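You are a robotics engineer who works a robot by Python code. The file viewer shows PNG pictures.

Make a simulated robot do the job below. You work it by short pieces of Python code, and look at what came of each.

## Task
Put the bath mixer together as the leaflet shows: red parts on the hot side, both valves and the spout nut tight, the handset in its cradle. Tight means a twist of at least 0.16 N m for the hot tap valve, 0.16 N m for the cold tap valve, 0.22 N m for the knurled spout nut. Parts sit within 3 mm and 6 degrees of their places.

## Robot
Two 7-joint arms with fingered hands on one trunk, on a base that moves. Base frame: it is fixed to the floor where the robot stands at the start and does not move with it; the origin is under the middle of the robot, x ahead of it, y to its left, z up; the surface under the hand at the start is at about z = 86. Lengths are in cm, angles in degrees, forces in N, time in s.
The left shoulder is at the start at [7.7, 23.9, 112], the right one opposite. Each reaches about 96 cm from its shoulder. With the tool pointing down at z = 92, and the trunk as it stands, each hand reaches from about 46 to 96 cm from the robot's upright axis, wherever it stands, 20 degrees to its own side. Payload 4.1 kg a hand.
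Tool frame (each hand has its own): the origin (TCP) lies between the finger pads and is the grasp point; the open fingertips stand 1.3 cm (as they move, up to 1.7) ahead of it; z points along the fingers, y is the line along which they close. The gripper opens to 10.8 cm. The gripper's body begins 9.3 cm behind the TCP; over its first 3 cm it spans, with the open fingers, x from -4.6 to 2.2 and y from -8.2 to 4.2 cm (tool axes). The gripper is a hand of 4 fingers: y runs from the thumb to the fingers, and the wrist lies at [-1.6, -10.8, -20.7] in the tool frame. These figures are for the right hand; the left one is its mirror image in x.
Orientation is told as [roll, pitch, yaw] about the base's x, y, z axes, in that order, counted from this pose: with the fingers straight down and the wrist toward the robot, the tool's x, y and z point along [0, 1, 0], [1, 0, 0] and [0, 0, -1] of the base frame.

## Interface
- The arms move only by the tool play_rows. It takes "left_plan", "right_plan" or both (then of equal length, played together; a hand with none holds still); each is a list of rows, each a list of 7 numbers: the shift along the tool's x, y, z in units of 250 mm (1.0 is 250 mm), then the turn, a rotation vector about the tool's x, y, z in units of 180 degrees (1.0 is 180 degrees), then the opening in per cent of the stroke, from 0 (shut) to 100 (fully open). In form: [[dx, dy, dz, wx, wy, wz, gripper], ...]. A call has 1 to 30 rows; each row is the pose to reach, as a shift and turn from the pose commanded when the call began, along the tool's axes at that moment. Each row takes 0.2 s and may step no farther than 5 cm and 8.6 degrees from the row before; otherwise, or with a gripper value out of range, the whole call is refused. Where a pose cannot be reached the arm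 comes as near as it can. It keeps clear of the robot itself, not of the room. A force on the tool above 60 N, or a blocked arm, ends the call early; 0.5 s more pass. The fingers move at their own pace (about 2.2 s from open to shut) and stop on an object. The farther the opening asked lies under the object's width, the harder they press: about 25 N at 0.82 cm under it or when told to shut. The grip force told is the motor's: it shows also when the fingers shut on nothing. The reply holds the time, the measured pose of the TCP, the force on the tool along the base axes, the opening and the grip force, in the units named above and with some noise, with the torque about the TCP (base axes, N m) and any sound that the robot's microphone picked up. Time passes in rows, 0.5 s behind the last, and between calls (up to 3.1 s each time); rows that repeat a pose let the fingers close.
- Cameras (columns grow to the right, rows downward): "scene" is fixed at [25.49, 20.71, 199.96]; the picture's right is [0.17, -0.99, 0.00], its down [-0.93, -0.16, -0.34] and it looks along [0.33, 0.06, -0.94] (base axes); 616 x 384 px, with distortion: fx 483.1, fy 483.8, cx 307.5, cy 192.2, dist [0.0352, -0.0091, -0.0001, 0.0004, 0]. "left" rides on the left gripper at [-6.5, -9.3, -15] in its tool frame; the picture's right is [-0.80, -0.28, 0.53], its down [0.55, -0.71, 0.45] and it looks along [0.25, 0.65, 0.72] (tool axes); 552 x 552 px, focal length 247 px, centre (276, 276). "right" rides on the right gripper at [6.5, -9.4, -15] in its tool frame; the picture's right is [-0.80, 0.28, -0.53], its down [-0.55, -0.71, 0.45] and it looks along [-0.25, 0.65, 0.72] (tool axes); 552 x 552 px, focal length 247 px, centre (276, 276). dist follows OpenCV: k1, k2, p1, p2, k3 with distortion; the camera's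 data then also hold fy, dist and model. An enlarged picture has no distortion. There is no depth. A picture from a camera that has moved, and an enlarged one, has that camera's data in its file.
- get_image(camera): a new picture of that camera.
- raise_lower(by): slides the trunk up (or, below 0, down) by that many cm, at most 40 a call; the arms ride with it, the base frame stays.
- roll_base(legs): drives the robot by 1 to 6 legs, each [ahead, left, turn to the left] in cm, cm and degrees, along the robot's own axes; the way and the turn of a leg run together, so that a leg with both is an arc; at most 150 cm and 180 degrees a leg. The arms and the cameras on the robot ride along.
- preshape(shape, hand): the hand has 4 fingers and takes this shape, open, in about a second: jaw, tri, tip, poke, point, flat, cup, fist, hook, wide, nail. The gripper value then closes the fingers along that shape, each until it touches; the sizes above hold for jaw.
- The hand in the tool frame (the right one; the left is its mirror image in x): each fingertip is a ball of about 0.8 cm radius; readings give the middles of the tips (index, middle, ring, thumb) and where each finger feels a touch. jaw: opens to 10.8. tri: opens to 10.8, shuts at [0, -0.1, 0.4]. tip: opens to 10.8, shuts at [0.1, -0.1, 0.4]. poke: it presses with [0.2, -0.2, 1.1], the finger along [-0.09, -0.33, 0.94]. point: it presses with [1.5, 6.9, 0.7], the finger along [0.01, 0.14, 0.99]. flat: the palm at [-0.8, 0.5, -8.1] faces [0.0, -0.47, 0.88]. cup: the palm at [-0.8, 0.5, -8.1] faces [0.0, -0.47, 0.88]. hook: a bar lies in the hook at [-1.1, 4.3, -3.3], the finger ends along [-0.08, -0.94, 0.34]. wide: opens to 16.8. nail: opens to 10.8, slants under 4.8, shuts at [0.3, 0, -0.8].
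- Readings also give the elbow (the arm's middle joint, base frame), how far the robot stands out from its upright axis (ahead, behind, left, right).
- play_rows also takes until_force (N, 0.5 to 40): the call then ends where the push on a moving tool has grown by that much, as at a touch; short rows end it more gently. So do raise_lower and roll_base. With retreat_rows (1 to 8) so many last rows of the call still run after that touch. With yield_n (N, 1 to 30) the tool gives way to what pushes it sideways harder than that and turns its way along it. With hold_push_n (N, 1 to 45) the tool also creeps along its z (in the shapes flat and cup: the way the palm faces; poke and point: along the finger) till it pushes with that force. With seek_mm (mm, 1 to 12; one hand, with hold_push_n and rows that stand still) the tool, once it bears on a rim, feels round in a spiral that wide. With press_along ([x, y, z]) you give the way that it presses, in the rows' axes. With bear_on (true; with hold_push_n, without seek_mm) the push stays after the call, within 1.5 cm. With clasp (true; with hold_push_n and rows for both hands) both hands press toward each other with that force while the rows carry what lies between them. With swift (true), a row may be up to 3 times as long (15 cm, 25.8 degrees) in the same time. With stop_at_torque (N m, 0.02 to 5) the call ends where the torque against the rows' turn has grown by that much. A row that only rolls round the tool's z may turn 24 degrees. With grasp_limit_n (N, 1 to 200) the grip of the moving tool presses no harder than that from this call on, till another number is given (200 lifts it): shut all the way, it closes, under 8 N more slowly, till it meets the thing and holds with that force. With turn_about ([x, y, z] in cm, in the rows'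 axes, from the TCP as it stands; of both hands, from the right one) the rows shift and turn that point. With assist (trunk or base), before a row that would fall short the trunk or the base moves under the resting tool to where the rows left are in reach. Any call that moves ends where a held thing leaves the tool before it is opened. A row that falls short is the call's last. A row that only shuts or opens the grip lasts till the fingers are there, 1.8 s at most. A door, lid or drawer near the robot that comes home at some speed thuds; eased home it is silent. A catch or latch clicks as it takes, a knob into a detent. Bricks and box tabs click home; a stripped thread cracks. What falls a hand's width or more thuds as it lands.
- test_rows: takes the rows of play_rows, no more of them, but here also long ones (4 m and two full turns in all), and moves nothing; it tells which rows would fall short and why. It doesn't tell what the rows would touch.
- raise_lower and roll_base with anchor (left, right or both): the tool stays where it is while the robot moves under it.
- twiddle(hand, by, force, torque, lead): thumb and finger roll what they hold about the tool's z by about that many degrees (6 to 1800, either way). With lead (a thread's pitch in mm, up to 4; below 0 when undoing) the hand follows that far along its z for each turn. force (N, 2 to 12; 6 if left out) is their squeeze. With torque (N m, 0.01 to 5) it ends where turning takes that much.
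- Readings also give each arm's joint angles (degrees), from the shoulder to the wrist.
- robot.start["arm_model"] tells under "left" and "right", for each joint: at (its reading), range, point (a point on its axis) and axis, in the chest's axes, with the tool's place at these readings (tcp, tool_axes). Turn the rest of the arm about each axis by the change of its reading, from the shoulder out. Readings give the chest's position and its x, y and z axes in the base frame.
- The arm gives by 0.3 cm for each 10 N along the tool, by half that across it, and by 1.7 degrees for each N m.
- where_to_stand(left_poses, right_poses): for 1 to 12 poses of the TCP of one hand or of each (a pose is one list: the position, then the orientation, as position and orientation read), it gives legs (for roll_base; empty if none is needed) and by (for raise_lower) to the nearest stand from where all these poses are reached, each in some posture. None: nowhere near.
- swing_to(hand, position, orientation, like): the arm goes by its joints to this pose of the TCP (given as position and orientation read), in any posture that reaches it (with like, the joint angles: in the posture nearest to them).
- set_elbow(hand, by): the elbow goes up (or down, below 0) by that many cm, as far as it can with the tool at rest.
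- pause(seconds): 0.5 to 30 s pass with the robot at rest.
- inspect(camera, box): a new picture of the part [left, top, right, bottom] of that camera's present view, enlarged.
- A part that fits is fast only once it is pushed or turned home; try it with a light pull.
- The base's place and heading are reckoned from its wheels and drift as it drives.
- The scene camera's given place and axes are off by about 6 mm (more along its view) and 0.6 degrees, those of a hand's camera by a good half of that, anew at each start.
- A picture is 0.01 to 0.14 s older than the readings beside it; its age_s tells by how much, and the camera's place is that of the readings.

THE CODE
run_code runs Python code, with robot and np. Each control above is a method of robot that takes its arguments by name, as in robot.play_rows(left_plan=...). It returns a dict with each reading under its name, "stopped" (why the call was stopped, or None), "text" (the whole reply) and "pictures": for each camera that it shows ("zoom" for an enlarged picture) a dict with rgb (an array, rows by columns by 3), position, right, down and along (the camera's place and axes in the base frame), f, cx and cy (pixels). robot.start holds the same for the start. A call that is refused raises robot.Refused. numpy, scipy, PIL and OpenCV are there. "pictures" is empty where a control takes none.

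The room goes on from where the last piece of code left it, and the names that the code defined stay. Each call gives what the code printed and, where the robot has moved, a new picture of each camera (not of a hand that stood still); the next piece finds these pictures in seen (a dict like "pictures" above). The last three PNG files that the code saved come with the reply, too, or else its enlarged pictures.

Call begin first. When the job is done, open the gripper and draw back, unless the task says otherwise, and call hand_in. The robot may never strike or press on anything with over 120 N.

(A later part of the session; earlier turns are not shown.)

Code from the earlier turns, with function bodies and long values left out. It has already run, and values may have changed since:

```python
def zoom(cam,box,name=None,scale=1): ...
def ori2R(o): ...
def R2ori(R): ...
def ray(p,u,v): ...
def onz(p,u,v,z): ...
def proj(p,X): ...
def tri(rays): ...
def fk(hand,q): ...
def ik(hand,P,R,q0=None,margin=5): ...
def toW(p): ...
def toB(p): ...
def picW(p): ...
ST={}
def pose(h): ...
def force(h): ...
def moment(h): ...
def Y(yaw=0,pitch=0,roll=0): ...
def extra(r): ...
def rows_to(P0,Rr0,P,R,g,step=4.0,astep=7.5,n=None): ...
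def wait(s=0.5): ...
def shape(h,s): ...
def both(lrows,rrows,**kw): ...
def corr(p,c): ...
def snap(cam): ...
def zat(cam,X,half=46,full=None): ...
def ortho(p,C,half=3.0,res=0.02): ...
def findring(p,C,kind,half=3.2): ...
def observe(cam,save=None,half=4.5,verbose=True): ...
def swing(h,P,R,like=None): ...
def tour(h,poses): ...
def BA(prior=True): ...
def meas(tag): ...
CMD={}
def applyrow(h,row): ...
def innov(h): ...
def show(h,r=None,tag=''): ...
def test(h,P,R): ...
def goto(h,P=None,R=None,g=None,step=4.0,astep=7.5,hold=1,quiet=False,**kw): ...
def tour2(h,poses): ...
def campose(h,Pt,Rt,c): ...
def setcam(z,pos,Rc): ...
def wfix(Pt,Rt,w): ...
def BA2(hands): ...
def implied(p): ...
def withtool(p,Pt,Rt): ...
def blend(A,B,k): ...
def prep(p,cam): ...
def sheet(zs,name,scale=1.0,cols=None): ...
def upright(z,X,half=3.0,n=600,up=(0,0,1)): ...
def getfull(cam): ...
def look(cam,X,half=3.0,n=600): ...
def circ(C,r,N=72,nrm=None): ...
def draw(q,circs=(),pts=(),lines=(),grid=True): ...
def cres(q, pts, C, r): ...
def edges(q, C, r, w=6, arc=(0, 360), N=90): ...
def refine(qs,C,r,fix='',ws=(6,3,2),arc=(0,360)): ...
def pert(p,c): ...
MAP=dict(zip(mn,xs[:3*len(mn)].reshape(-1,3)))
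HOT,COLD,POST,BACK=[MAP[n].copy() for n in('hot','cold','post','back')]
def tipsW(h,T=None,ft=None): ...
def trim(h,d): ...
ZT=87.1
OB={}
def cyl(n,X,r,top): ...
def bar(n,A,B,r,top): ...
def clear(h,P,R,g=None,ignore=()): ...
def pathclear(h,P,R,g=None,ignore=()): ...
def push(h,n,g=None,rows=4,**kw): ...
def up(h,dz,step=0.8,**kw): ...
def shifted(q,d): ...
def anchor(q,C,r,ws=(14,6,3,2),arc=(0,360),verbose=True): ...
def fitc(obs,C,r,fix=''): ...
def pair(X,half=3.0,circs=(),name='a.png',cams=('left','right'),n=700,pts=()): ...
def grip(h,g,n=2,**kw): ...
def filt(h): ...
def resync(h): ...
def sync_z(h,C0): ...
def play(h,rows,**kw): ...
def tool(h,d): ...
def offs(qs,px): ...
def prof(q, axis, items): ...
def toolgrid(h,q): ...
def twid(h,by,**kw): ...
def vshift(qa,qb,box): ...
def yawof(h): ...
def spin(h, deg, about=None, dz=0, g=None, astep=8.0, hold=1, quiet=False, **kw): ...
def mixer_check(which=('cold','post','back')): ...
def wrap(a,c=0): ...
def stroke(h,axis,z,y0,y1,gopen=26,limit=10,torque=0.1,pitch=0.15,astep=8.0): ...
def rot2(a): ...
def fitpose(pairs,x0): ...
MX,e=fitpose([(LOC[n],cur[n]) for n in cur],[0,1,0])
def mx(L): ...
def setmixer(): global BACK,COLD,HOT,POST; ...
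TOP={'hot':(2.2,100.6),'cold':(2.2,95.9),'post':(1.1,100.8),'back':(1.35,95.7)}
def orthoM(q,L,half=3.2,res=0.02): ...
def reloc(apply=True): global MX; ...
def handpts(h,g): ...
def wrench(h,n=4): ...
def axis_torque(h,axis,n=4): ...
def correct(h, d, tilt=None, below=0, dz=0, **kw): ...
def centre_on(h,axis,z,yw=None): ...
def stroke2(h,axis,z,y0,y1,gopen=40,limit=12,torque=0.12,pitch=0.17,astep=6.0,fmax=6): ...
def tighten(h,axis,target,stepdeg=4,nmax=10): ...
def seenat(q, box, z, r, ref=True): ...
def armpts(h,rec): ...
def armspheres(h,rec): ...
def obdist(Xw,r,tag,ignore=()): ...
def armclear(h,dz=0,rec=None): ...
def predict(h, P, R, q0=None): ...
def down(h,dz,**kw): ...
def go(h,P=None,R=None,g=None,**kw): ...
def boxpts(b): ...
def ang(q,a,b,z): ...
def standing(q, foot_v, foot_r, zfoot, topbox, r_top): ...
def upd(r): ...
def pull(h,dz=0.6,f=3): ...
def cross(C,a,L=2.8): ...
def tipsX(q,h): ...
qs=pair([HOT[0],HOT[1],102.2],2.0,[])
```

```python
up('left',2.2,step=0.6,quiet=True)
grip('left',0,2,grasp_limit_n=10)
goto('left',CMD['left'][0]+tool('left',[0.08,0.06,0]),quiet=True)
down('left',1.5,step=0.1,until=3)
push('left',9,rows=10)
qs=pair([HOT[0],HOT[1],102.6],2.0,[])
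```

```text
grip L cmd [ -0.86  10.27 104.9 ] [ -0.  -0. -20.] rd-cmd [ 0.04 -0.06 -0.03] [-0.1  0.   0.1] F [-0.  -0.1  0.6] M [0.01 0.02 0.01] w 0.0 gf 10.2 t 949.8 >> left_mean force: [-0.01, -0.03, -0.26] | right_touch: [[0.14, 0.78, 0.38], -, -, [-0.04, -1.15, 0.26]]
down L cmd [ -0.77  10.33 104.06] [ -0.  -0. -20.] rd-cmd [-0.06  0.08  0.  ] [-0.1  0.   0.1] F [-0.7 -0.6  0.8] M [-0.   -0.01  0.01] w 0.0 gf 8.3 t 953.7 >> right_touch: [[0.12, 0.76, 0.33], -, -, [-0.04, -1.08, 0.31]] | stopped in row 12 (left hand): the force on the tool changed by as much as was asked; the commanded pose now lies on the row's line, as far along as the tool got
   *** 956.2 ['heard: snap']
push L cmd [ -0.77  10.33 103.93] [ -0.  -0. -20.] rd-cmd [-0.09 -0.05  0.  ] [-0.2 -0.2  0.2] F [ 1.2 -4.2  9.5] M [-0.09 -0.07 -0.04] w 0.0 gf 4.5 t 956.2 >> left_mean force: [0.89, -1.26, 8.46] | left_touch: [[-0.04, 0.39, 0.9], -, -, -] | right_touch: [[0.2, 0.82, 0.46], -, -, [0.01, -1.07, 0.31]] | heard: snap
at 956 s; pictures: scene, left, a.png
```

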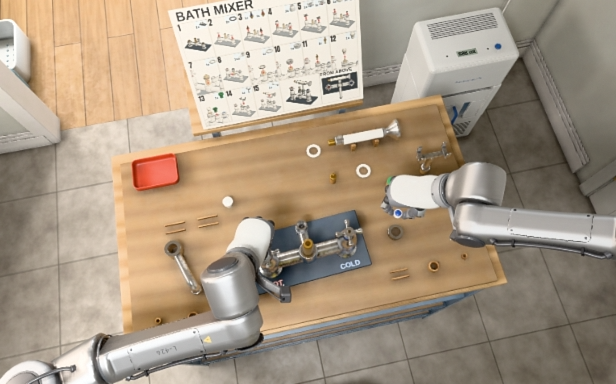

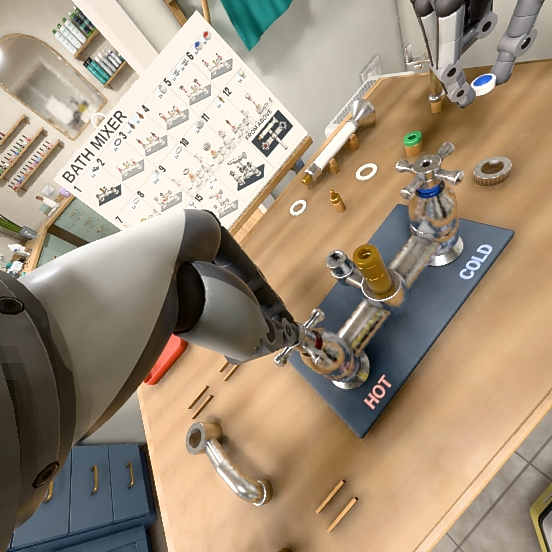

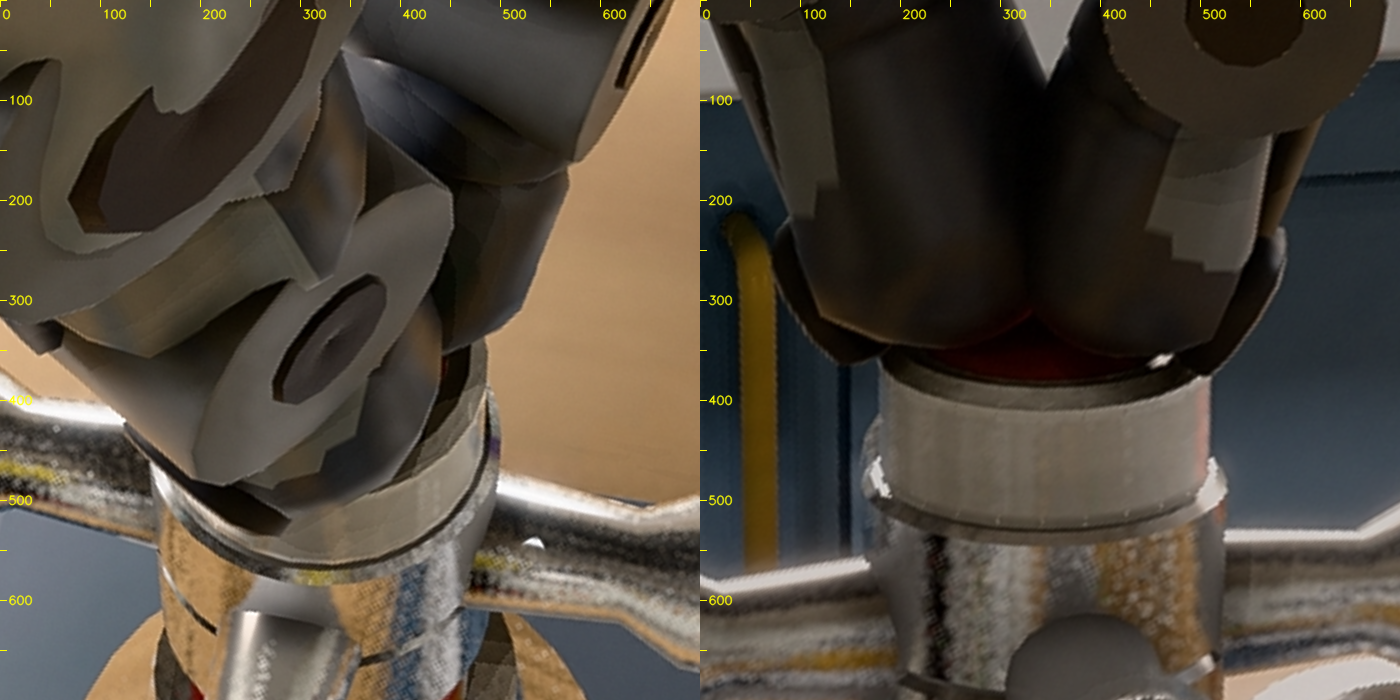

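```python
up('left',3.5,step=0.8,quiet=True)
TOP['hot']=(2.9,102.0); setmixer(); OB['hot'].append((HOT[:2],1.0,103.0))
go('left',[3,22,107],Y(-60),g=30,quiet=True)
go('left',[4,22.5,100],Y(-62))
go('right',[3,-19,106],Y(20),quiet=True)
reloc()
go('right',[COLD[0],COLD[1],105],Y(20),ignore=('cold',),quiet=True)
up('right',-1.25,step=0.4,until_force=3)
qs=pair([COLD[0],COLD[1],102.6],2.0,[])
print([q['right'] for q in qs],[q['along'] for q in qs])
```

```text
L cmd [ 4.   22.51 99.97] [ -0.  -0. -62.] rd-cmd [ 0.01  0.11 -0.09] [-0.3  0.2 -0.1] F [-0.  -0.6 -0.4] M [-0.01 -0.04  0.03] w 2.89 gf 0.0 t 961.0 >> right_touch: [[0.07, 0.79, 0.37], -, -, [0.08, -1.14, 0.32]]
  mark H moved [-0.001, 0.0] 1.0
  mark C moved [-0.001, 0.002] 1.0
  mixer [-0.28, 1.31, 3.666]
 R cmd [  0.3   -7.67 103.74] [ 0. -0. 20.] rd-cmd [ 0.17 -0.06  0.08] [ 0.4 -0.2 -0.2] F [ 0.2 -0.8  0.4] M [-0.03 -0.01  0.  ] w 1.25 gf 9.5 t 965.9 >> right_touch: [[0.06, 0.95, 0.39], -, -, [0.07, -0.97, 0.27]]
[array([-0.99, -0.17,  0.  ]), array([-0.26, -0.96,  0.  ])] [array([ 0.16, -0.93, -0.33]), array([ 0.57, -0.15, -0.81])]
at 966 s; pictures: scene, right, left, a.png
```

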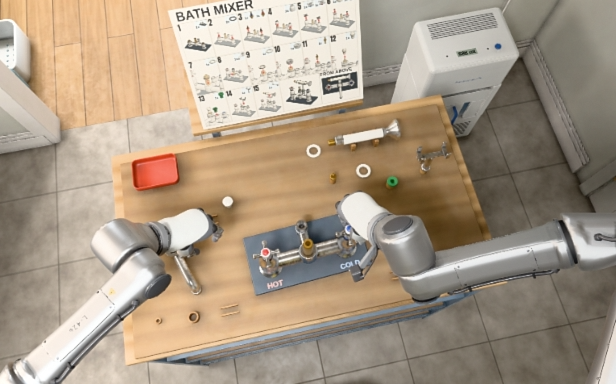

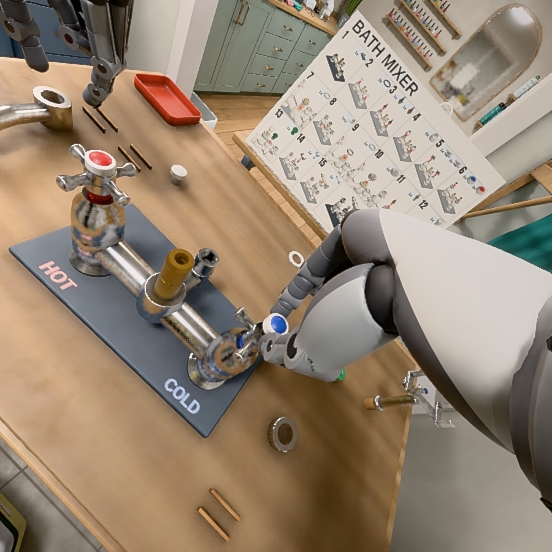

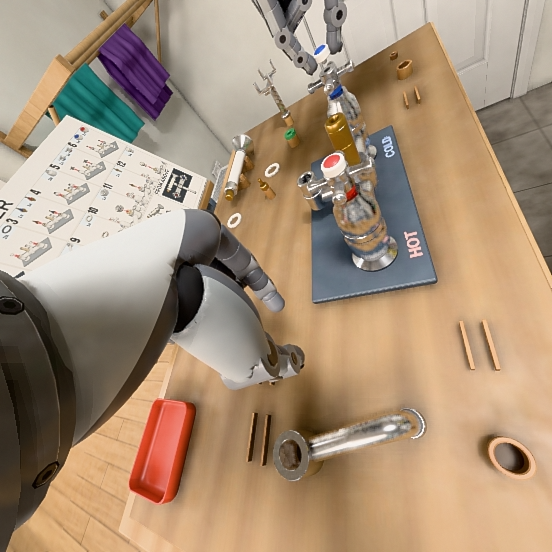

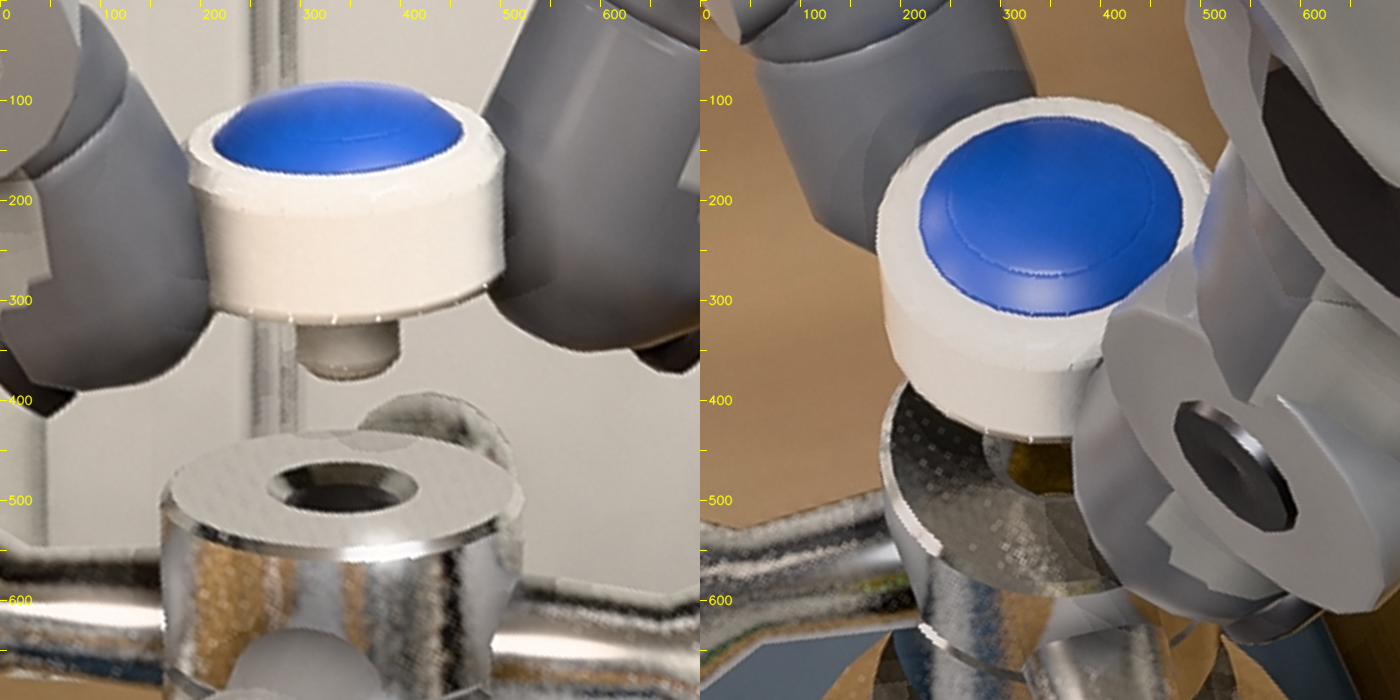

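```python
d=offs(qs,[8,4]); t=offs(qs,[-0.045/0.0057,-0.015/0.0057]); print(d,t)
correct('right',d,tilt=-t if False else t*np.array([1,1,0]),below=1.3,quiet=True)
qs=pair([COLD[0],COLD[1],102.6],2.0,[])
```

```text
[-0.04 -0.01  0.  ] [0.05 0.   0.  ]
at 967 s; pictures: scene, a.png
```

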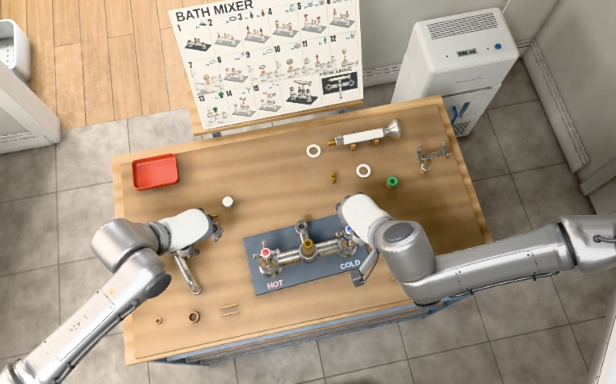

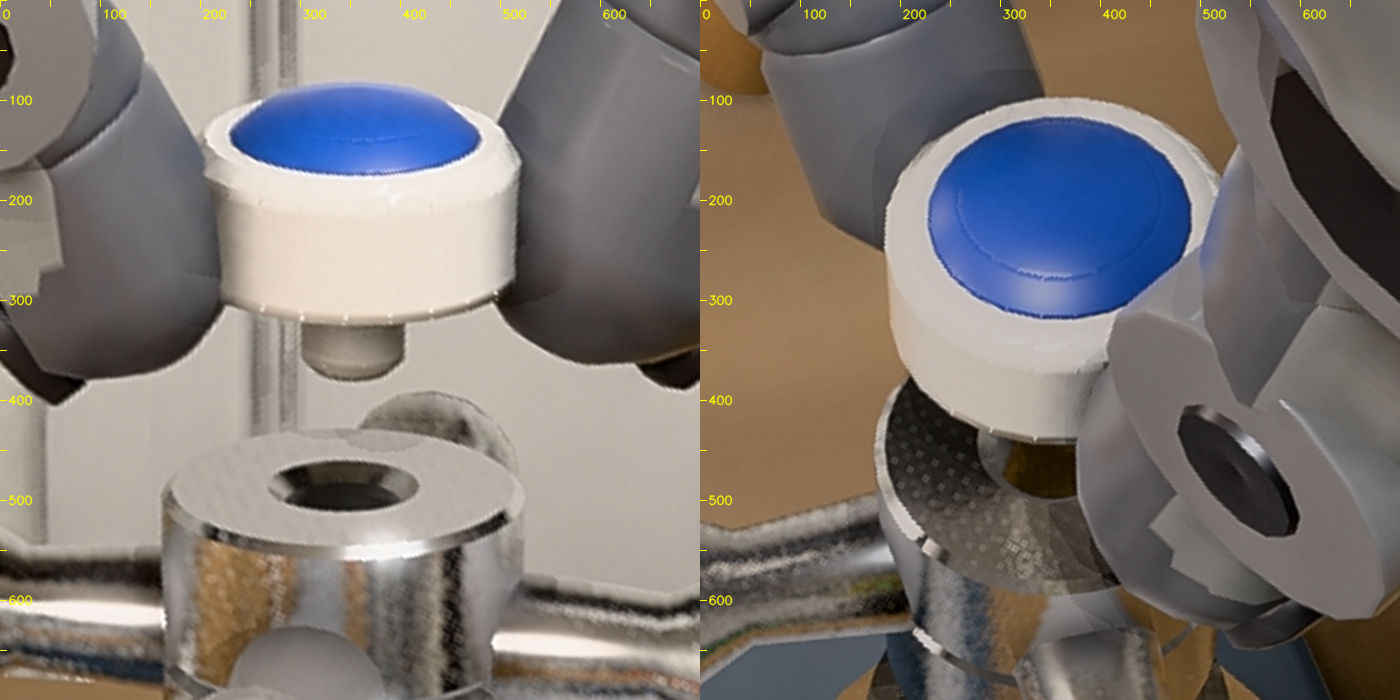

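```python
correct('right',offs(qs,[11,14]),dz=-0.3,quiet=True)
down('right',1.05,step=0.08,until=2.5)
qa=pair([COLD[0],COLD[1],102.2],2.0,[],name='a.png')
```

```text
down R cmd [  0.34  -7.59 102.68] [-0.7 -2.5 20. ] rd-cmd [ 0.11 -0.04  0.  ] [ 0.1 -0.2 -0.2] F [ 0.7 -0.8  0.8] M [ 0.02 -0.01  0.02] w 1.36 gf 9.6 t 971.3 >> right_touch: [[0.1, 0.91, 0.42], -, -, [0.04, -0.97, 0.32]] | stopped in row 14 (right hand): the force on the tool changed by as much as was asked; the commanded pose now lies on the row's line, as far along as the tool got
at 971 s; pictures: scene, right, a.png
```

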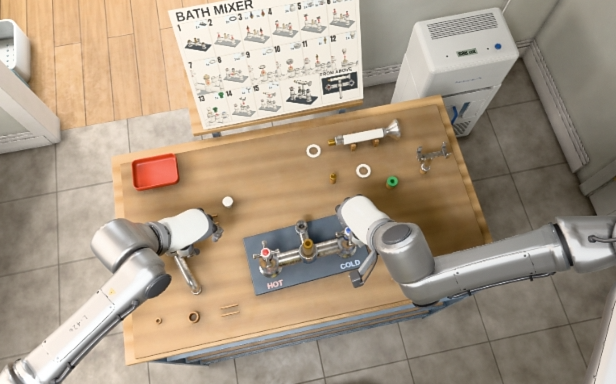

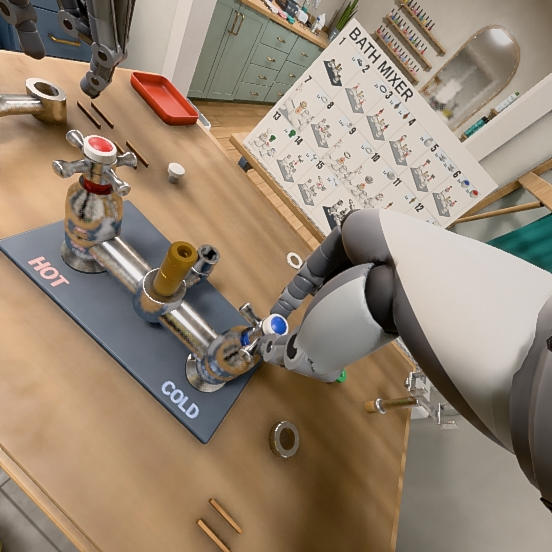

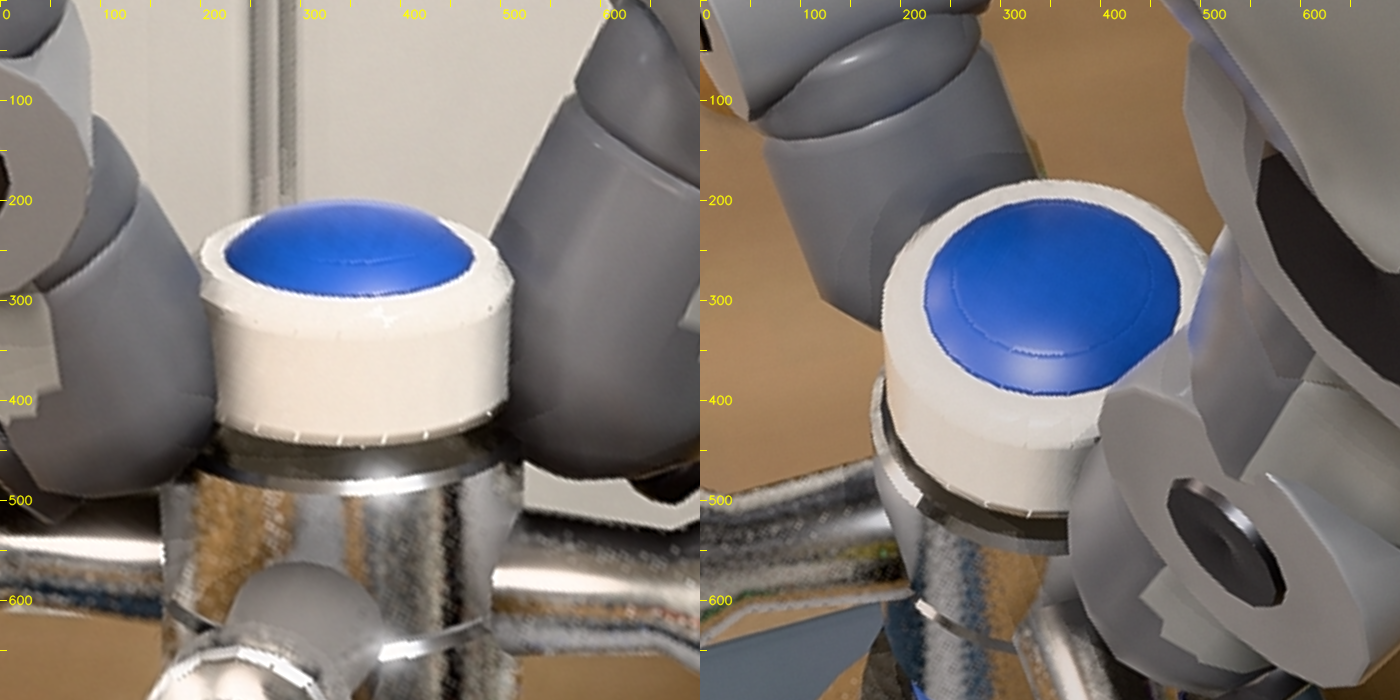

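```python
grip('right',26,2)
qa=[look('left',[COLD[0],COLD[1],102.2],2.0,700)]
up('right',2.2,step=0.6,quiet=True)
goto('right',CMD['right'][0]*[1,1,1]+[-0.08,-0.05,0],Y(20),quiet=True)
grip('right',0,2,grasp_limit_n=10)
qa.append(look('left',[COLD[0],COLD[1],102.6],2.0,700))
sheet([draw(q) for q in qa],'a.png')
```

```text
grip R cmd [  0.34  -7.59 102.68] [-0.7 -2.5 20. ] rd-cmd [ 0.12 -0.11  0.02] [ 0.1 -0.2 -0.2] F [0.4 1.1 0.3] M [-0.04 -0.02  0.  ] w 2.67 gf 0.0 t 973.0 >> right_mean force: [0.0, 0.17, 0.07]
grip R cmd [  0.25  -7.65 104.76] [ 0.  0. 20.] rd-cmd [-0.02 -0.07 -0.09] [ 0.  -0.4 -0.3] F [ 0.2 -0.7  0. ] M [-0.02  0.02  0.01] w 0.0 gf 10.3 t 976.5 >> right_mean force: [0.08, 0.1, 0.04]
at 976 s; pictures: scene, right, a.png
```

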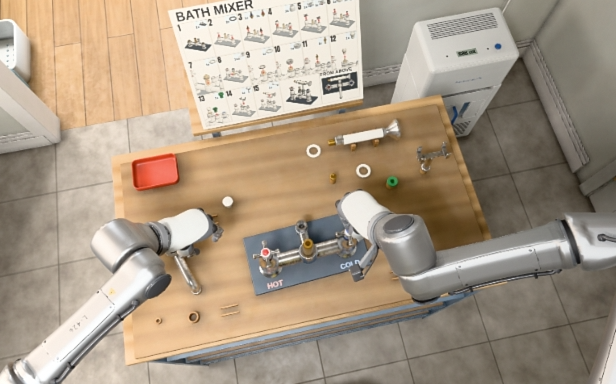

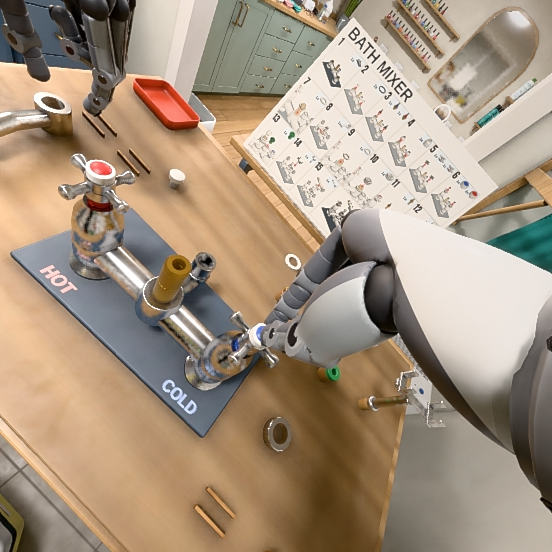

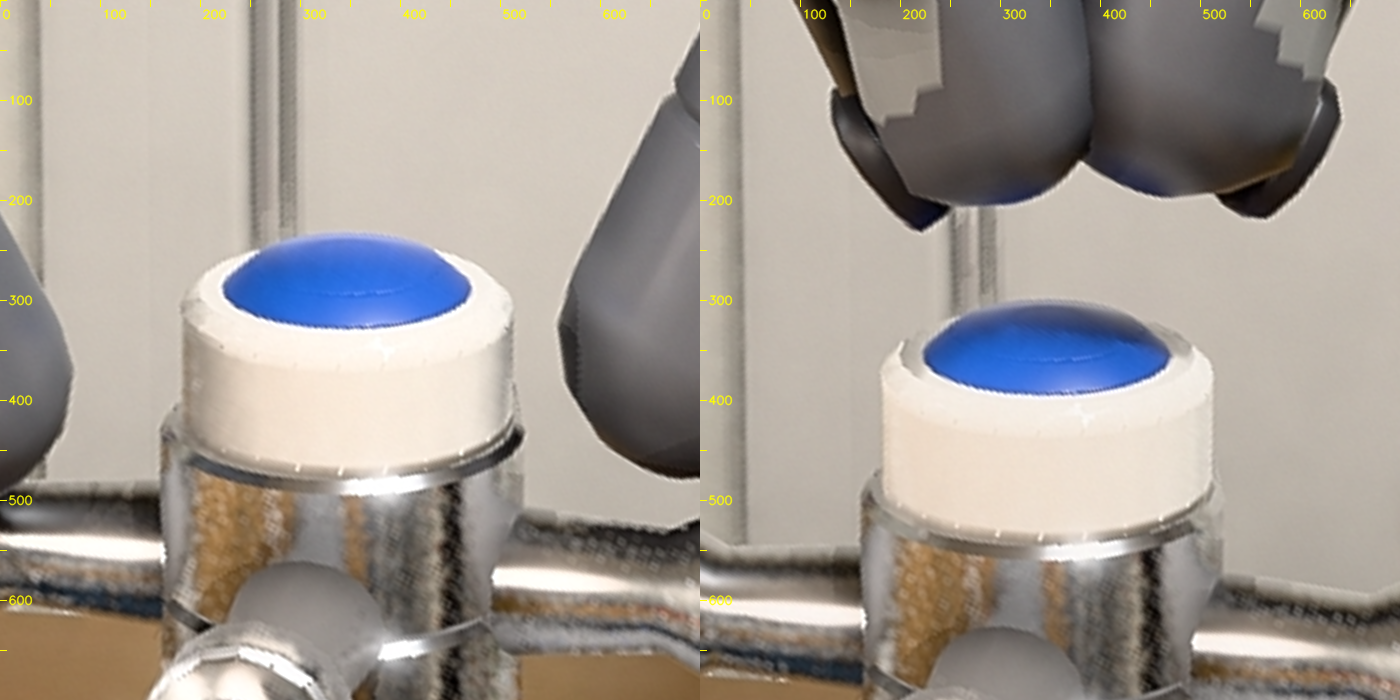

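```python
goto('right',CMD['right'][0]+[0.18,0.03,0],quiet=True)
down('right',1.2,step=0.1,until=3)
r=push('right',8,rows=8)
qa=[look('left',[COLD[0],COLD[1],102.6],2.0,700)]
up('right',3.5,step=0.8,quiet=True)
qa.append(look('left',[COLD[0],COLD[1],102.6],2.0,700))
sheet([draw(q) for q in qa],'a.png')
```

```text
down R cmd [  0.43  -7.62 104.02] [ 0.  0. 20.] rd-cmd [ 0.07 -0.17  0.  ] [ 0.1 -0.4 -0.2] F [1.1 0.2 0.7] M [ 0.    0.01 -0.03] w 0.0 gf 8.2 t 980.1 >> stopped in row 11 (right hand): the force on the tool changed by as much as was asked; the commanded pose now lies on the row's line, as far along as the tool got
push R cmd [  0.43  -7.62 103.83] [ 0.  0. 20.] rd-cmd [ 0.06 -0.07  0.  ] [ 0.2 -0.  -0.1] F [-0.  -0.6  8.3] M [0.03 0.03 0.05] w 0.0 gf 10.0 t 981.9 >> right_mean force: [-0.03, -1.52, 7.11] | right_touch: [-, -, -, [0.06, -0.52, 0.81]]
   *** 983.6 ['heard: snap']
at 984 s; pictures: scene, right, a.png
```

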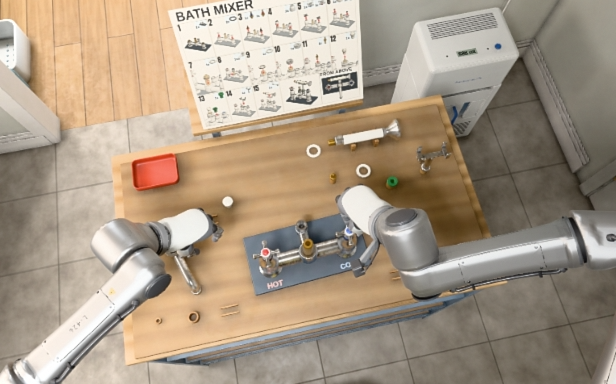

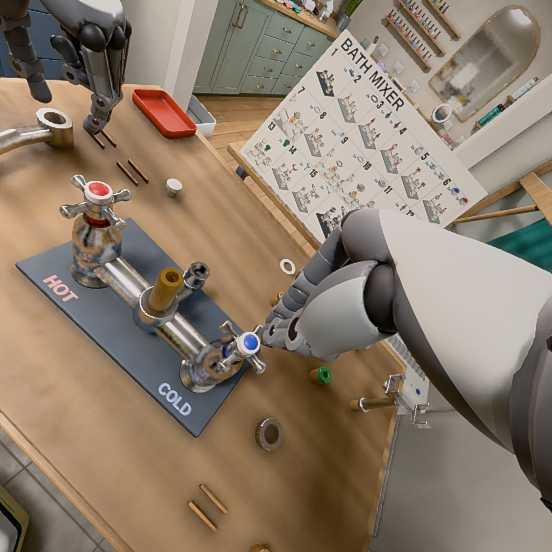

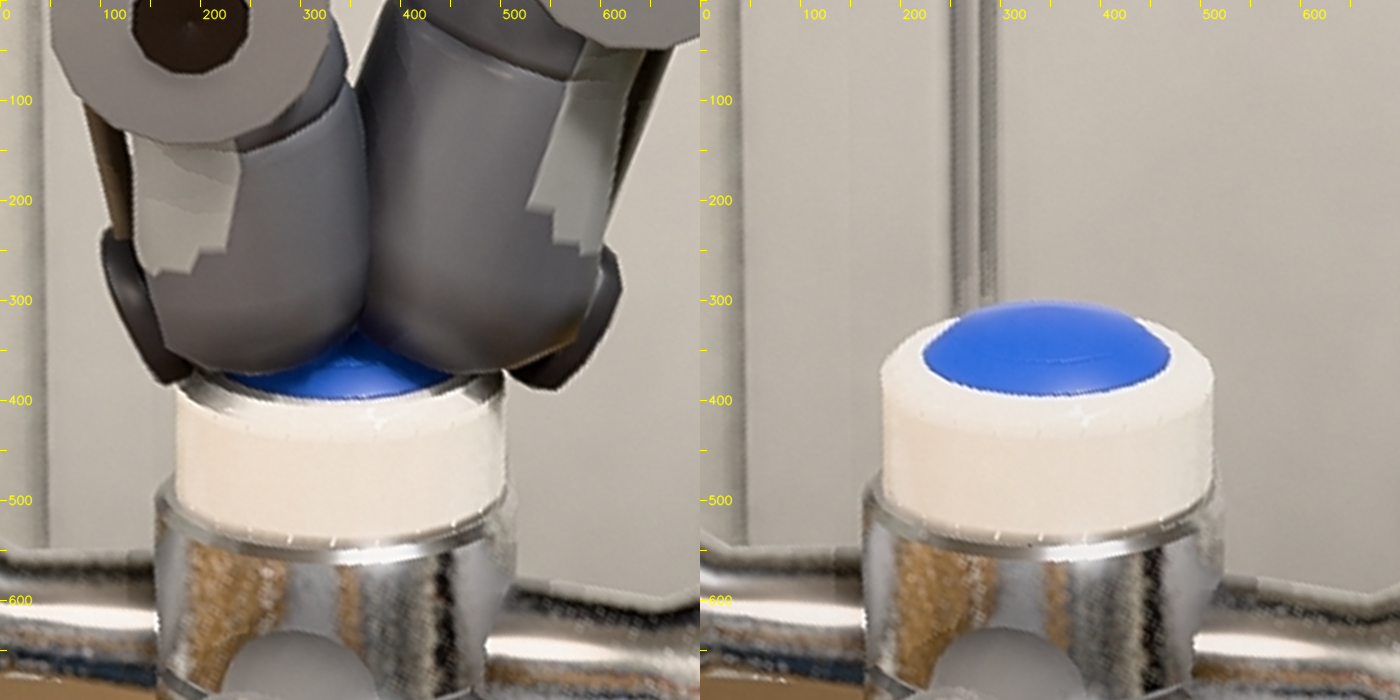

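```python
TOP['cold']=(2.9,102.0); setmixer()
def extraOB():
    OB['hot'].append((HOT[:2],1.0,103.0)); OB['cold'].append((COLD[:2],1.0,103.0))
_setmixer0=setmixer
def setmixer():
    _setmixer0(); extraOB()
setmixer()
go('right',[6,-20,110],Y(45),g=30,quiet=True)
reloc()
ims=[]
for C in(HOT,COLD):
    X=np.array([C[0],C[1],100.85]); q=look('scene',X,4,600); ims.append(draw(q,[],[],cross(X,MX[2],3.2)))
X=np.array([COLD[0],COLD[1],100.85]); q=look('right',X,4,600); ims.append(draw(q,[],[],cross(X,MX[2],3.2))); qc=q
sheet(ims,'a.png')
print(q['along'])
```

```text
mark H moved [0.0, -0.0] 1.0
  mark C moved [0.0, 0.002] 1.0
  mixer [-0.279, 1.31, 3.666]
[ 0.21  0.5  -0.84]
at 988 s; pictures: scene, right, a.png
```

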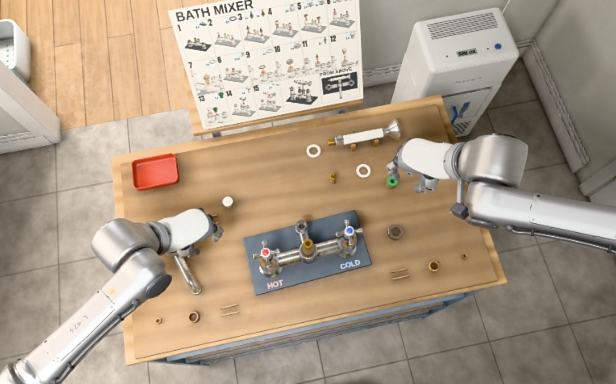

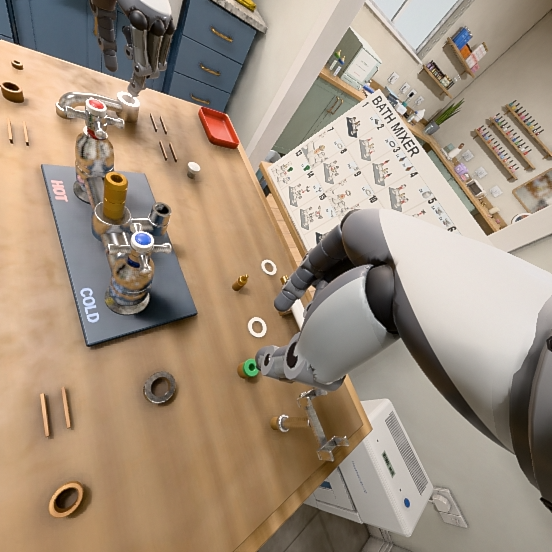

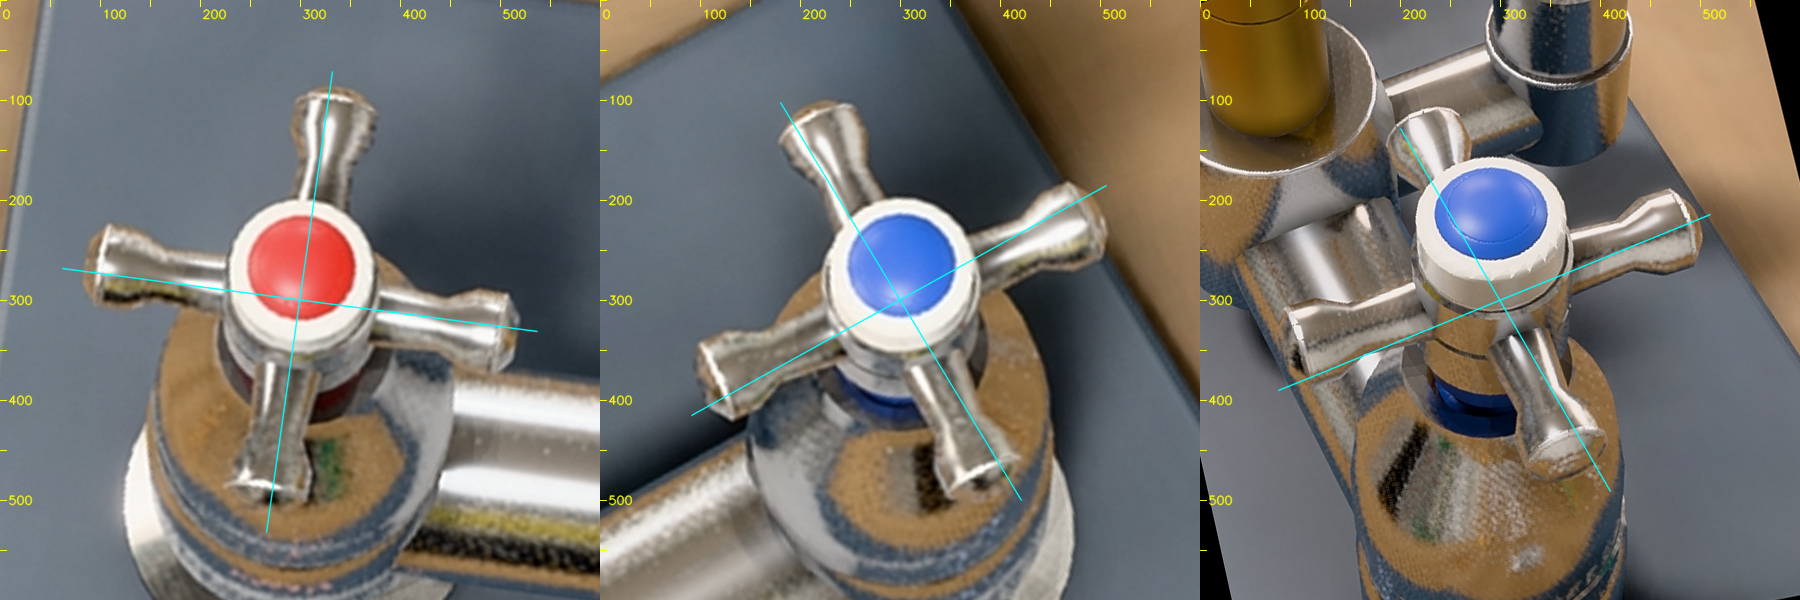

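```python
print(ang(qc,(90,342),(495,220),100.85),ang(qc,(228,122),(368,455),100.85),'mixer',MX[2])
shape('right','poke'); 
print(ST['right_fingertips'],ST['right_grip_width'])
tipT=np.array(ST['right_fingertips'][0]); 
R=Y(30)
ball=np.array([COLD[0]-2.1,COLD[1]-2.5,100.85])
P=ball-R@tipT; print(P)
goto('right',[P[0],P[1],108],R,quiet=True)
qs=pair([COLD[0],COLD[1],103],6,[],pts=[ball])
```

```text
(np.float64(87.7), np.float64(5.77)) (np.float64(87.2), np.float64(5.66)) mixer 3.6661314508730487
[[0.29, 0.27, 0.41], [-0.87, -0.38, -4.54], [-2.73, -0.78, -5.5], [0.66, -0.08, -4.34]] 0.0
[ -1.89 -10.56 101.26]
at 991 s; pictures: scene, right, a.png
```

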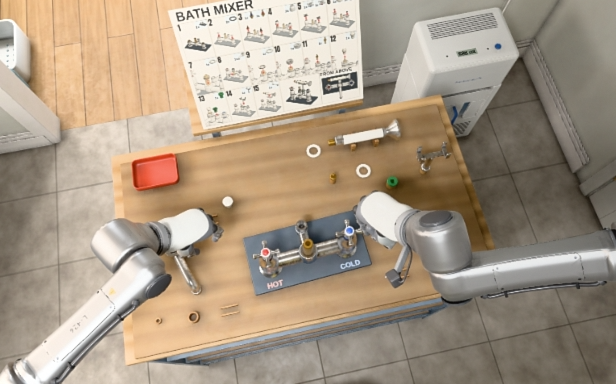

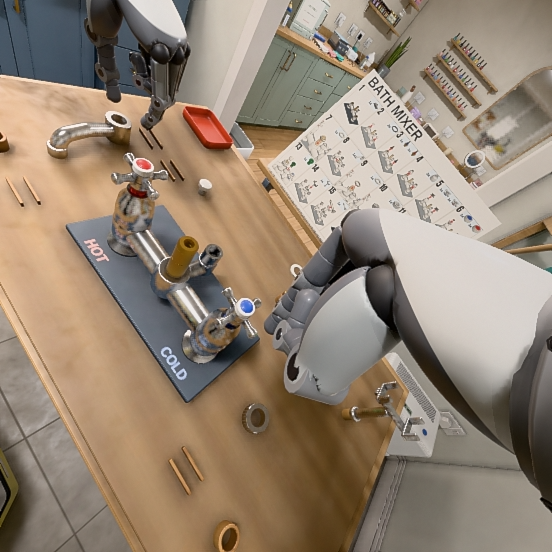

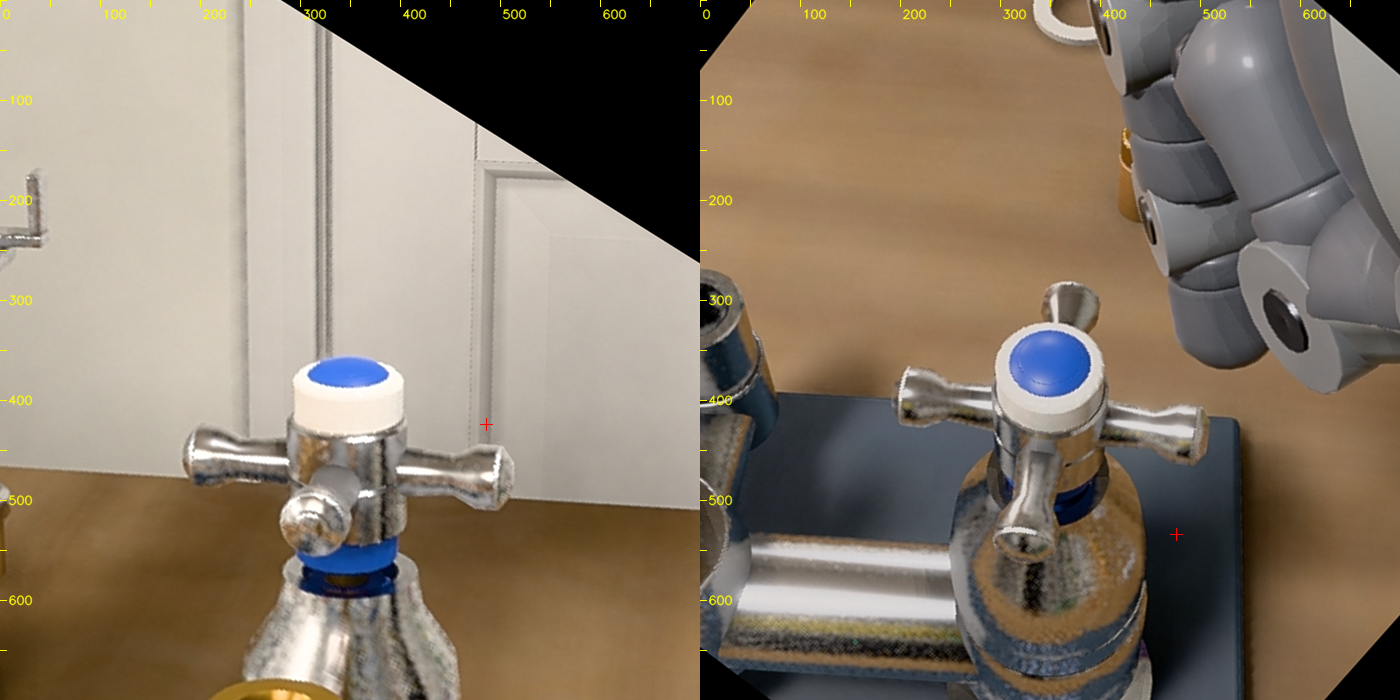

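```python
r=goto('right',P+[0,0,2.5],R,step=1.0,quiet=True,until_force=3)
r=down('right',2.5,step=0.25,until=2)
X=np.array([COLD[0],COLD[1],100.85])
qa=[look('left',X,4,600),look('right',X,4,600)]
if not r['stopped']:
    C0=CMD['right'][0].copy()
    r=goto('right',C0+[0.9,0,0],step=0.05,until_force=1.5,hold=2)
qa+= [look('left',X,4,600),look('right',X,4,600)]
sheet([draw(q,[],[],cross(X,MX[2],3.2)) for q in qa],'a.png',cols=2)
```

```text
down R cmd [ -1.88 -10.56 101.22] [ 0. -0. 30.] rd-cmd [ 0.1   0.05 -0.16] [ 0.3 -0.3  0.1] F [ 1.1 -0.3 -0.3] M [-0.03 -0.01 -0.01] w 0.0 gf 0.1 t 995.7 >> right_mean force: [-0.07, 0.05, -0.12]
 R cmd [ -0.95 -10.57 101.25] [ 0.1 -0.4 30.1] rd-cmd [0. 0. 0.] [0. 0. 0.] F [-1.1 -0.1 -0.8] M [-0.04  0.01 -0.01] w 0.0 gf 0.2 t 1000.1 >> right_touch: [[-0.19, 0.78, 0.35], -, -, -] | stopped in row 19 (right hand): the force on the tool changed by as much as was asked; the commanded pose now lies on the row's line, as far along as the tool got
at 1000 s; pictures: scene, right, a.png
```

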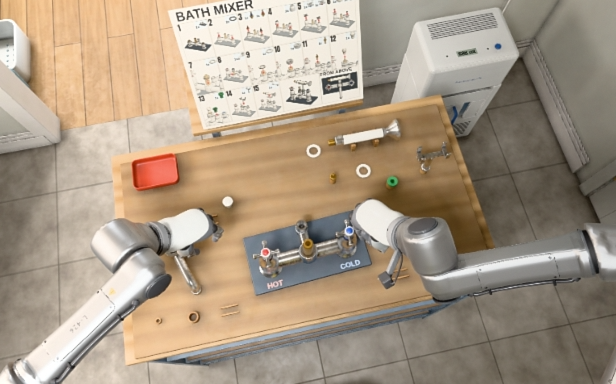

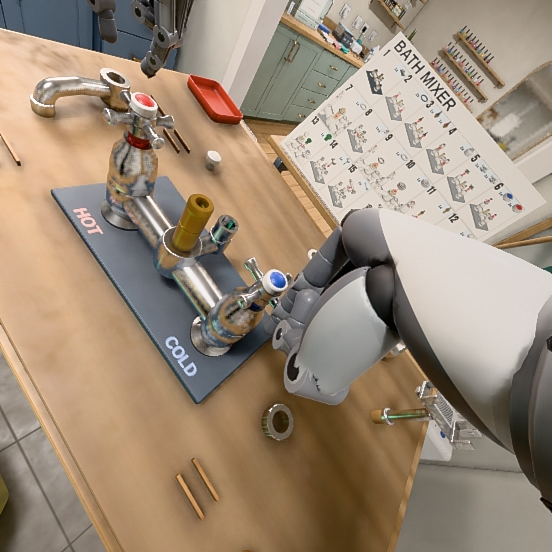

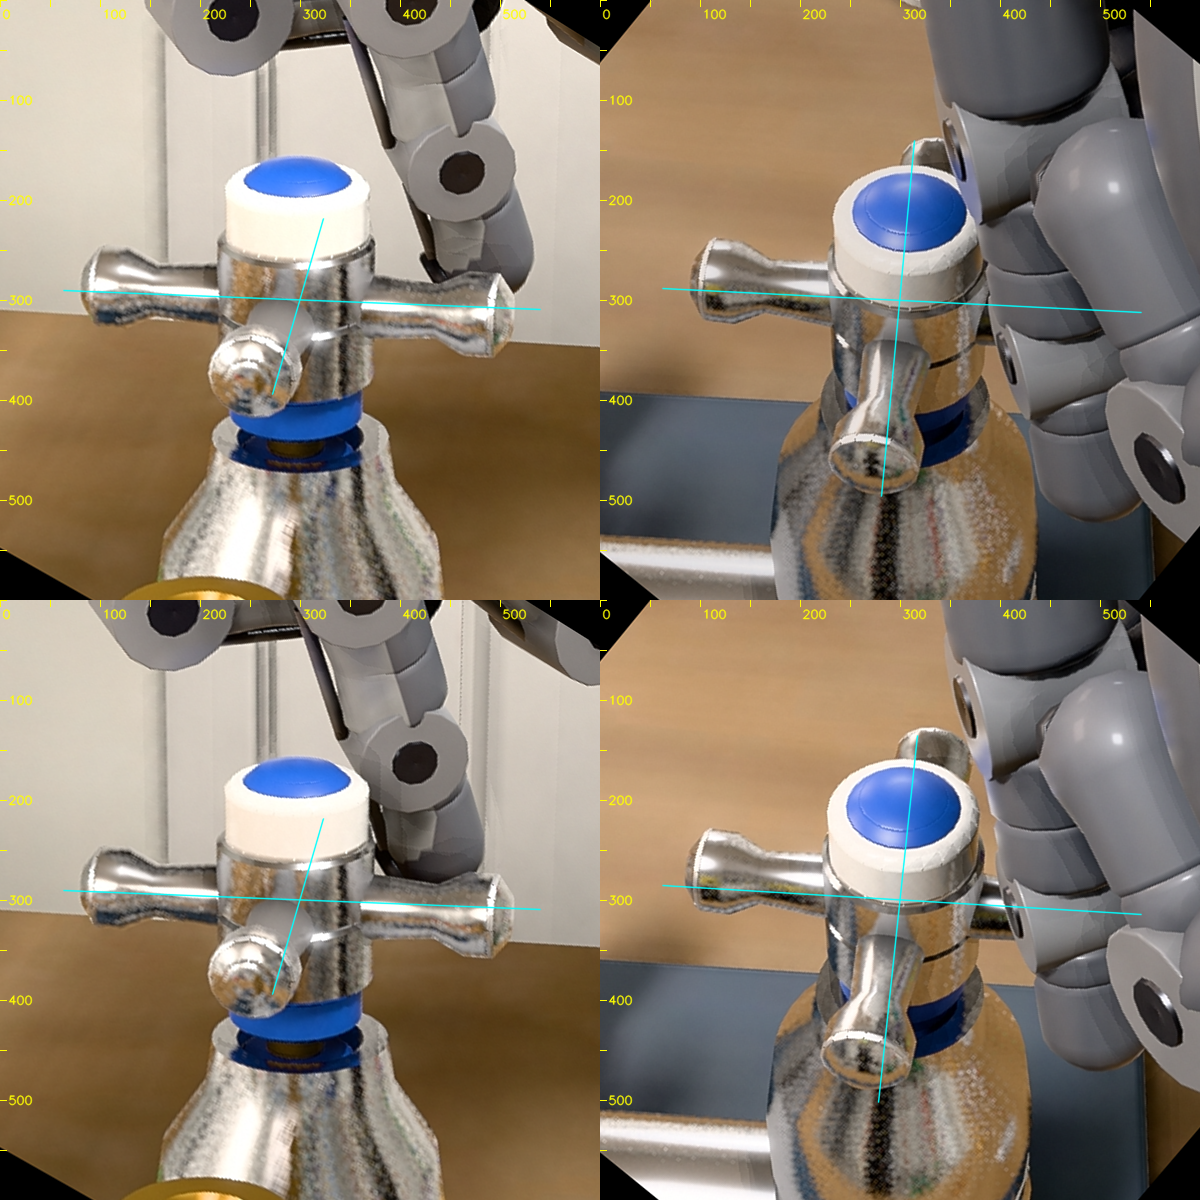

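```python
goto('right',C0-[0,0,0],Y(30),step=0.3,quiet=True)
up('right',8,step=1.5,quiet=True)
shape('right','nail'); play('right',[[0,0,0,0,0,0,44]])
W2=np.array([MAP['w2'][0],MAP['w2'][1],ZT+0.3]); print(W2)
go('right',[W2[0],W2[1],108],Y(25),quiet=True)
for yw in(15,25,35):
    rec,e=predict('right',[W2[0],W2[1],87.5],Y(yw)); print(yw,armclear('right',rec=rec)[:2],clear('right',[W2[0],W2[1],87.5],Y(yw),44))
go('right',[W2[0],W2[1],91],Y(25))
q=look('right',W2,3.2,700); b,im=findring(q,W2,'white'); print(b)
sheet([draw(q,[(W2,1.82)])],'a.png')
```

```text
[ 18.92 -16.65  87.4 ]
15 [(6.14, 'cold', 'forearm'), (7.87, 'cradle', 'housing')] [(-0.34, 'handset', 'index2'), (1.7, 'green', 'thumb2'), (3.19, 'cradle', 'wrist1')]
25 [(6.71, 'cradle', 'housing'), (7.11, 'cold', 'disc')] [(0.12, 'handset', 'index2'), (0.97, 'green', 'thumb2'), (2.26, 'cradle', 'wrist1')]
35 [(5.65, 'cradle', 'housing'), (7.58, 'cold', 'disc')] [(0.33, 'green', 'thumb1'), (0.73, 'handset', 'index2'), (1.46, 'cradle', 'wrist1')]
 R cmd [ 18.92 -16.67  90.99] [ 0. -0. 25.] rd-cmd [-0.01 -0.08 -0.01] [ 0.  -0.1  0.1] F [-0.4 -0.5 -1. ] M [-0.01 -0.01 -0.02] w 4.85 gf 0.0 t 1010.0 
None
at 1010 s; pictures: scene, right, a.png
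```

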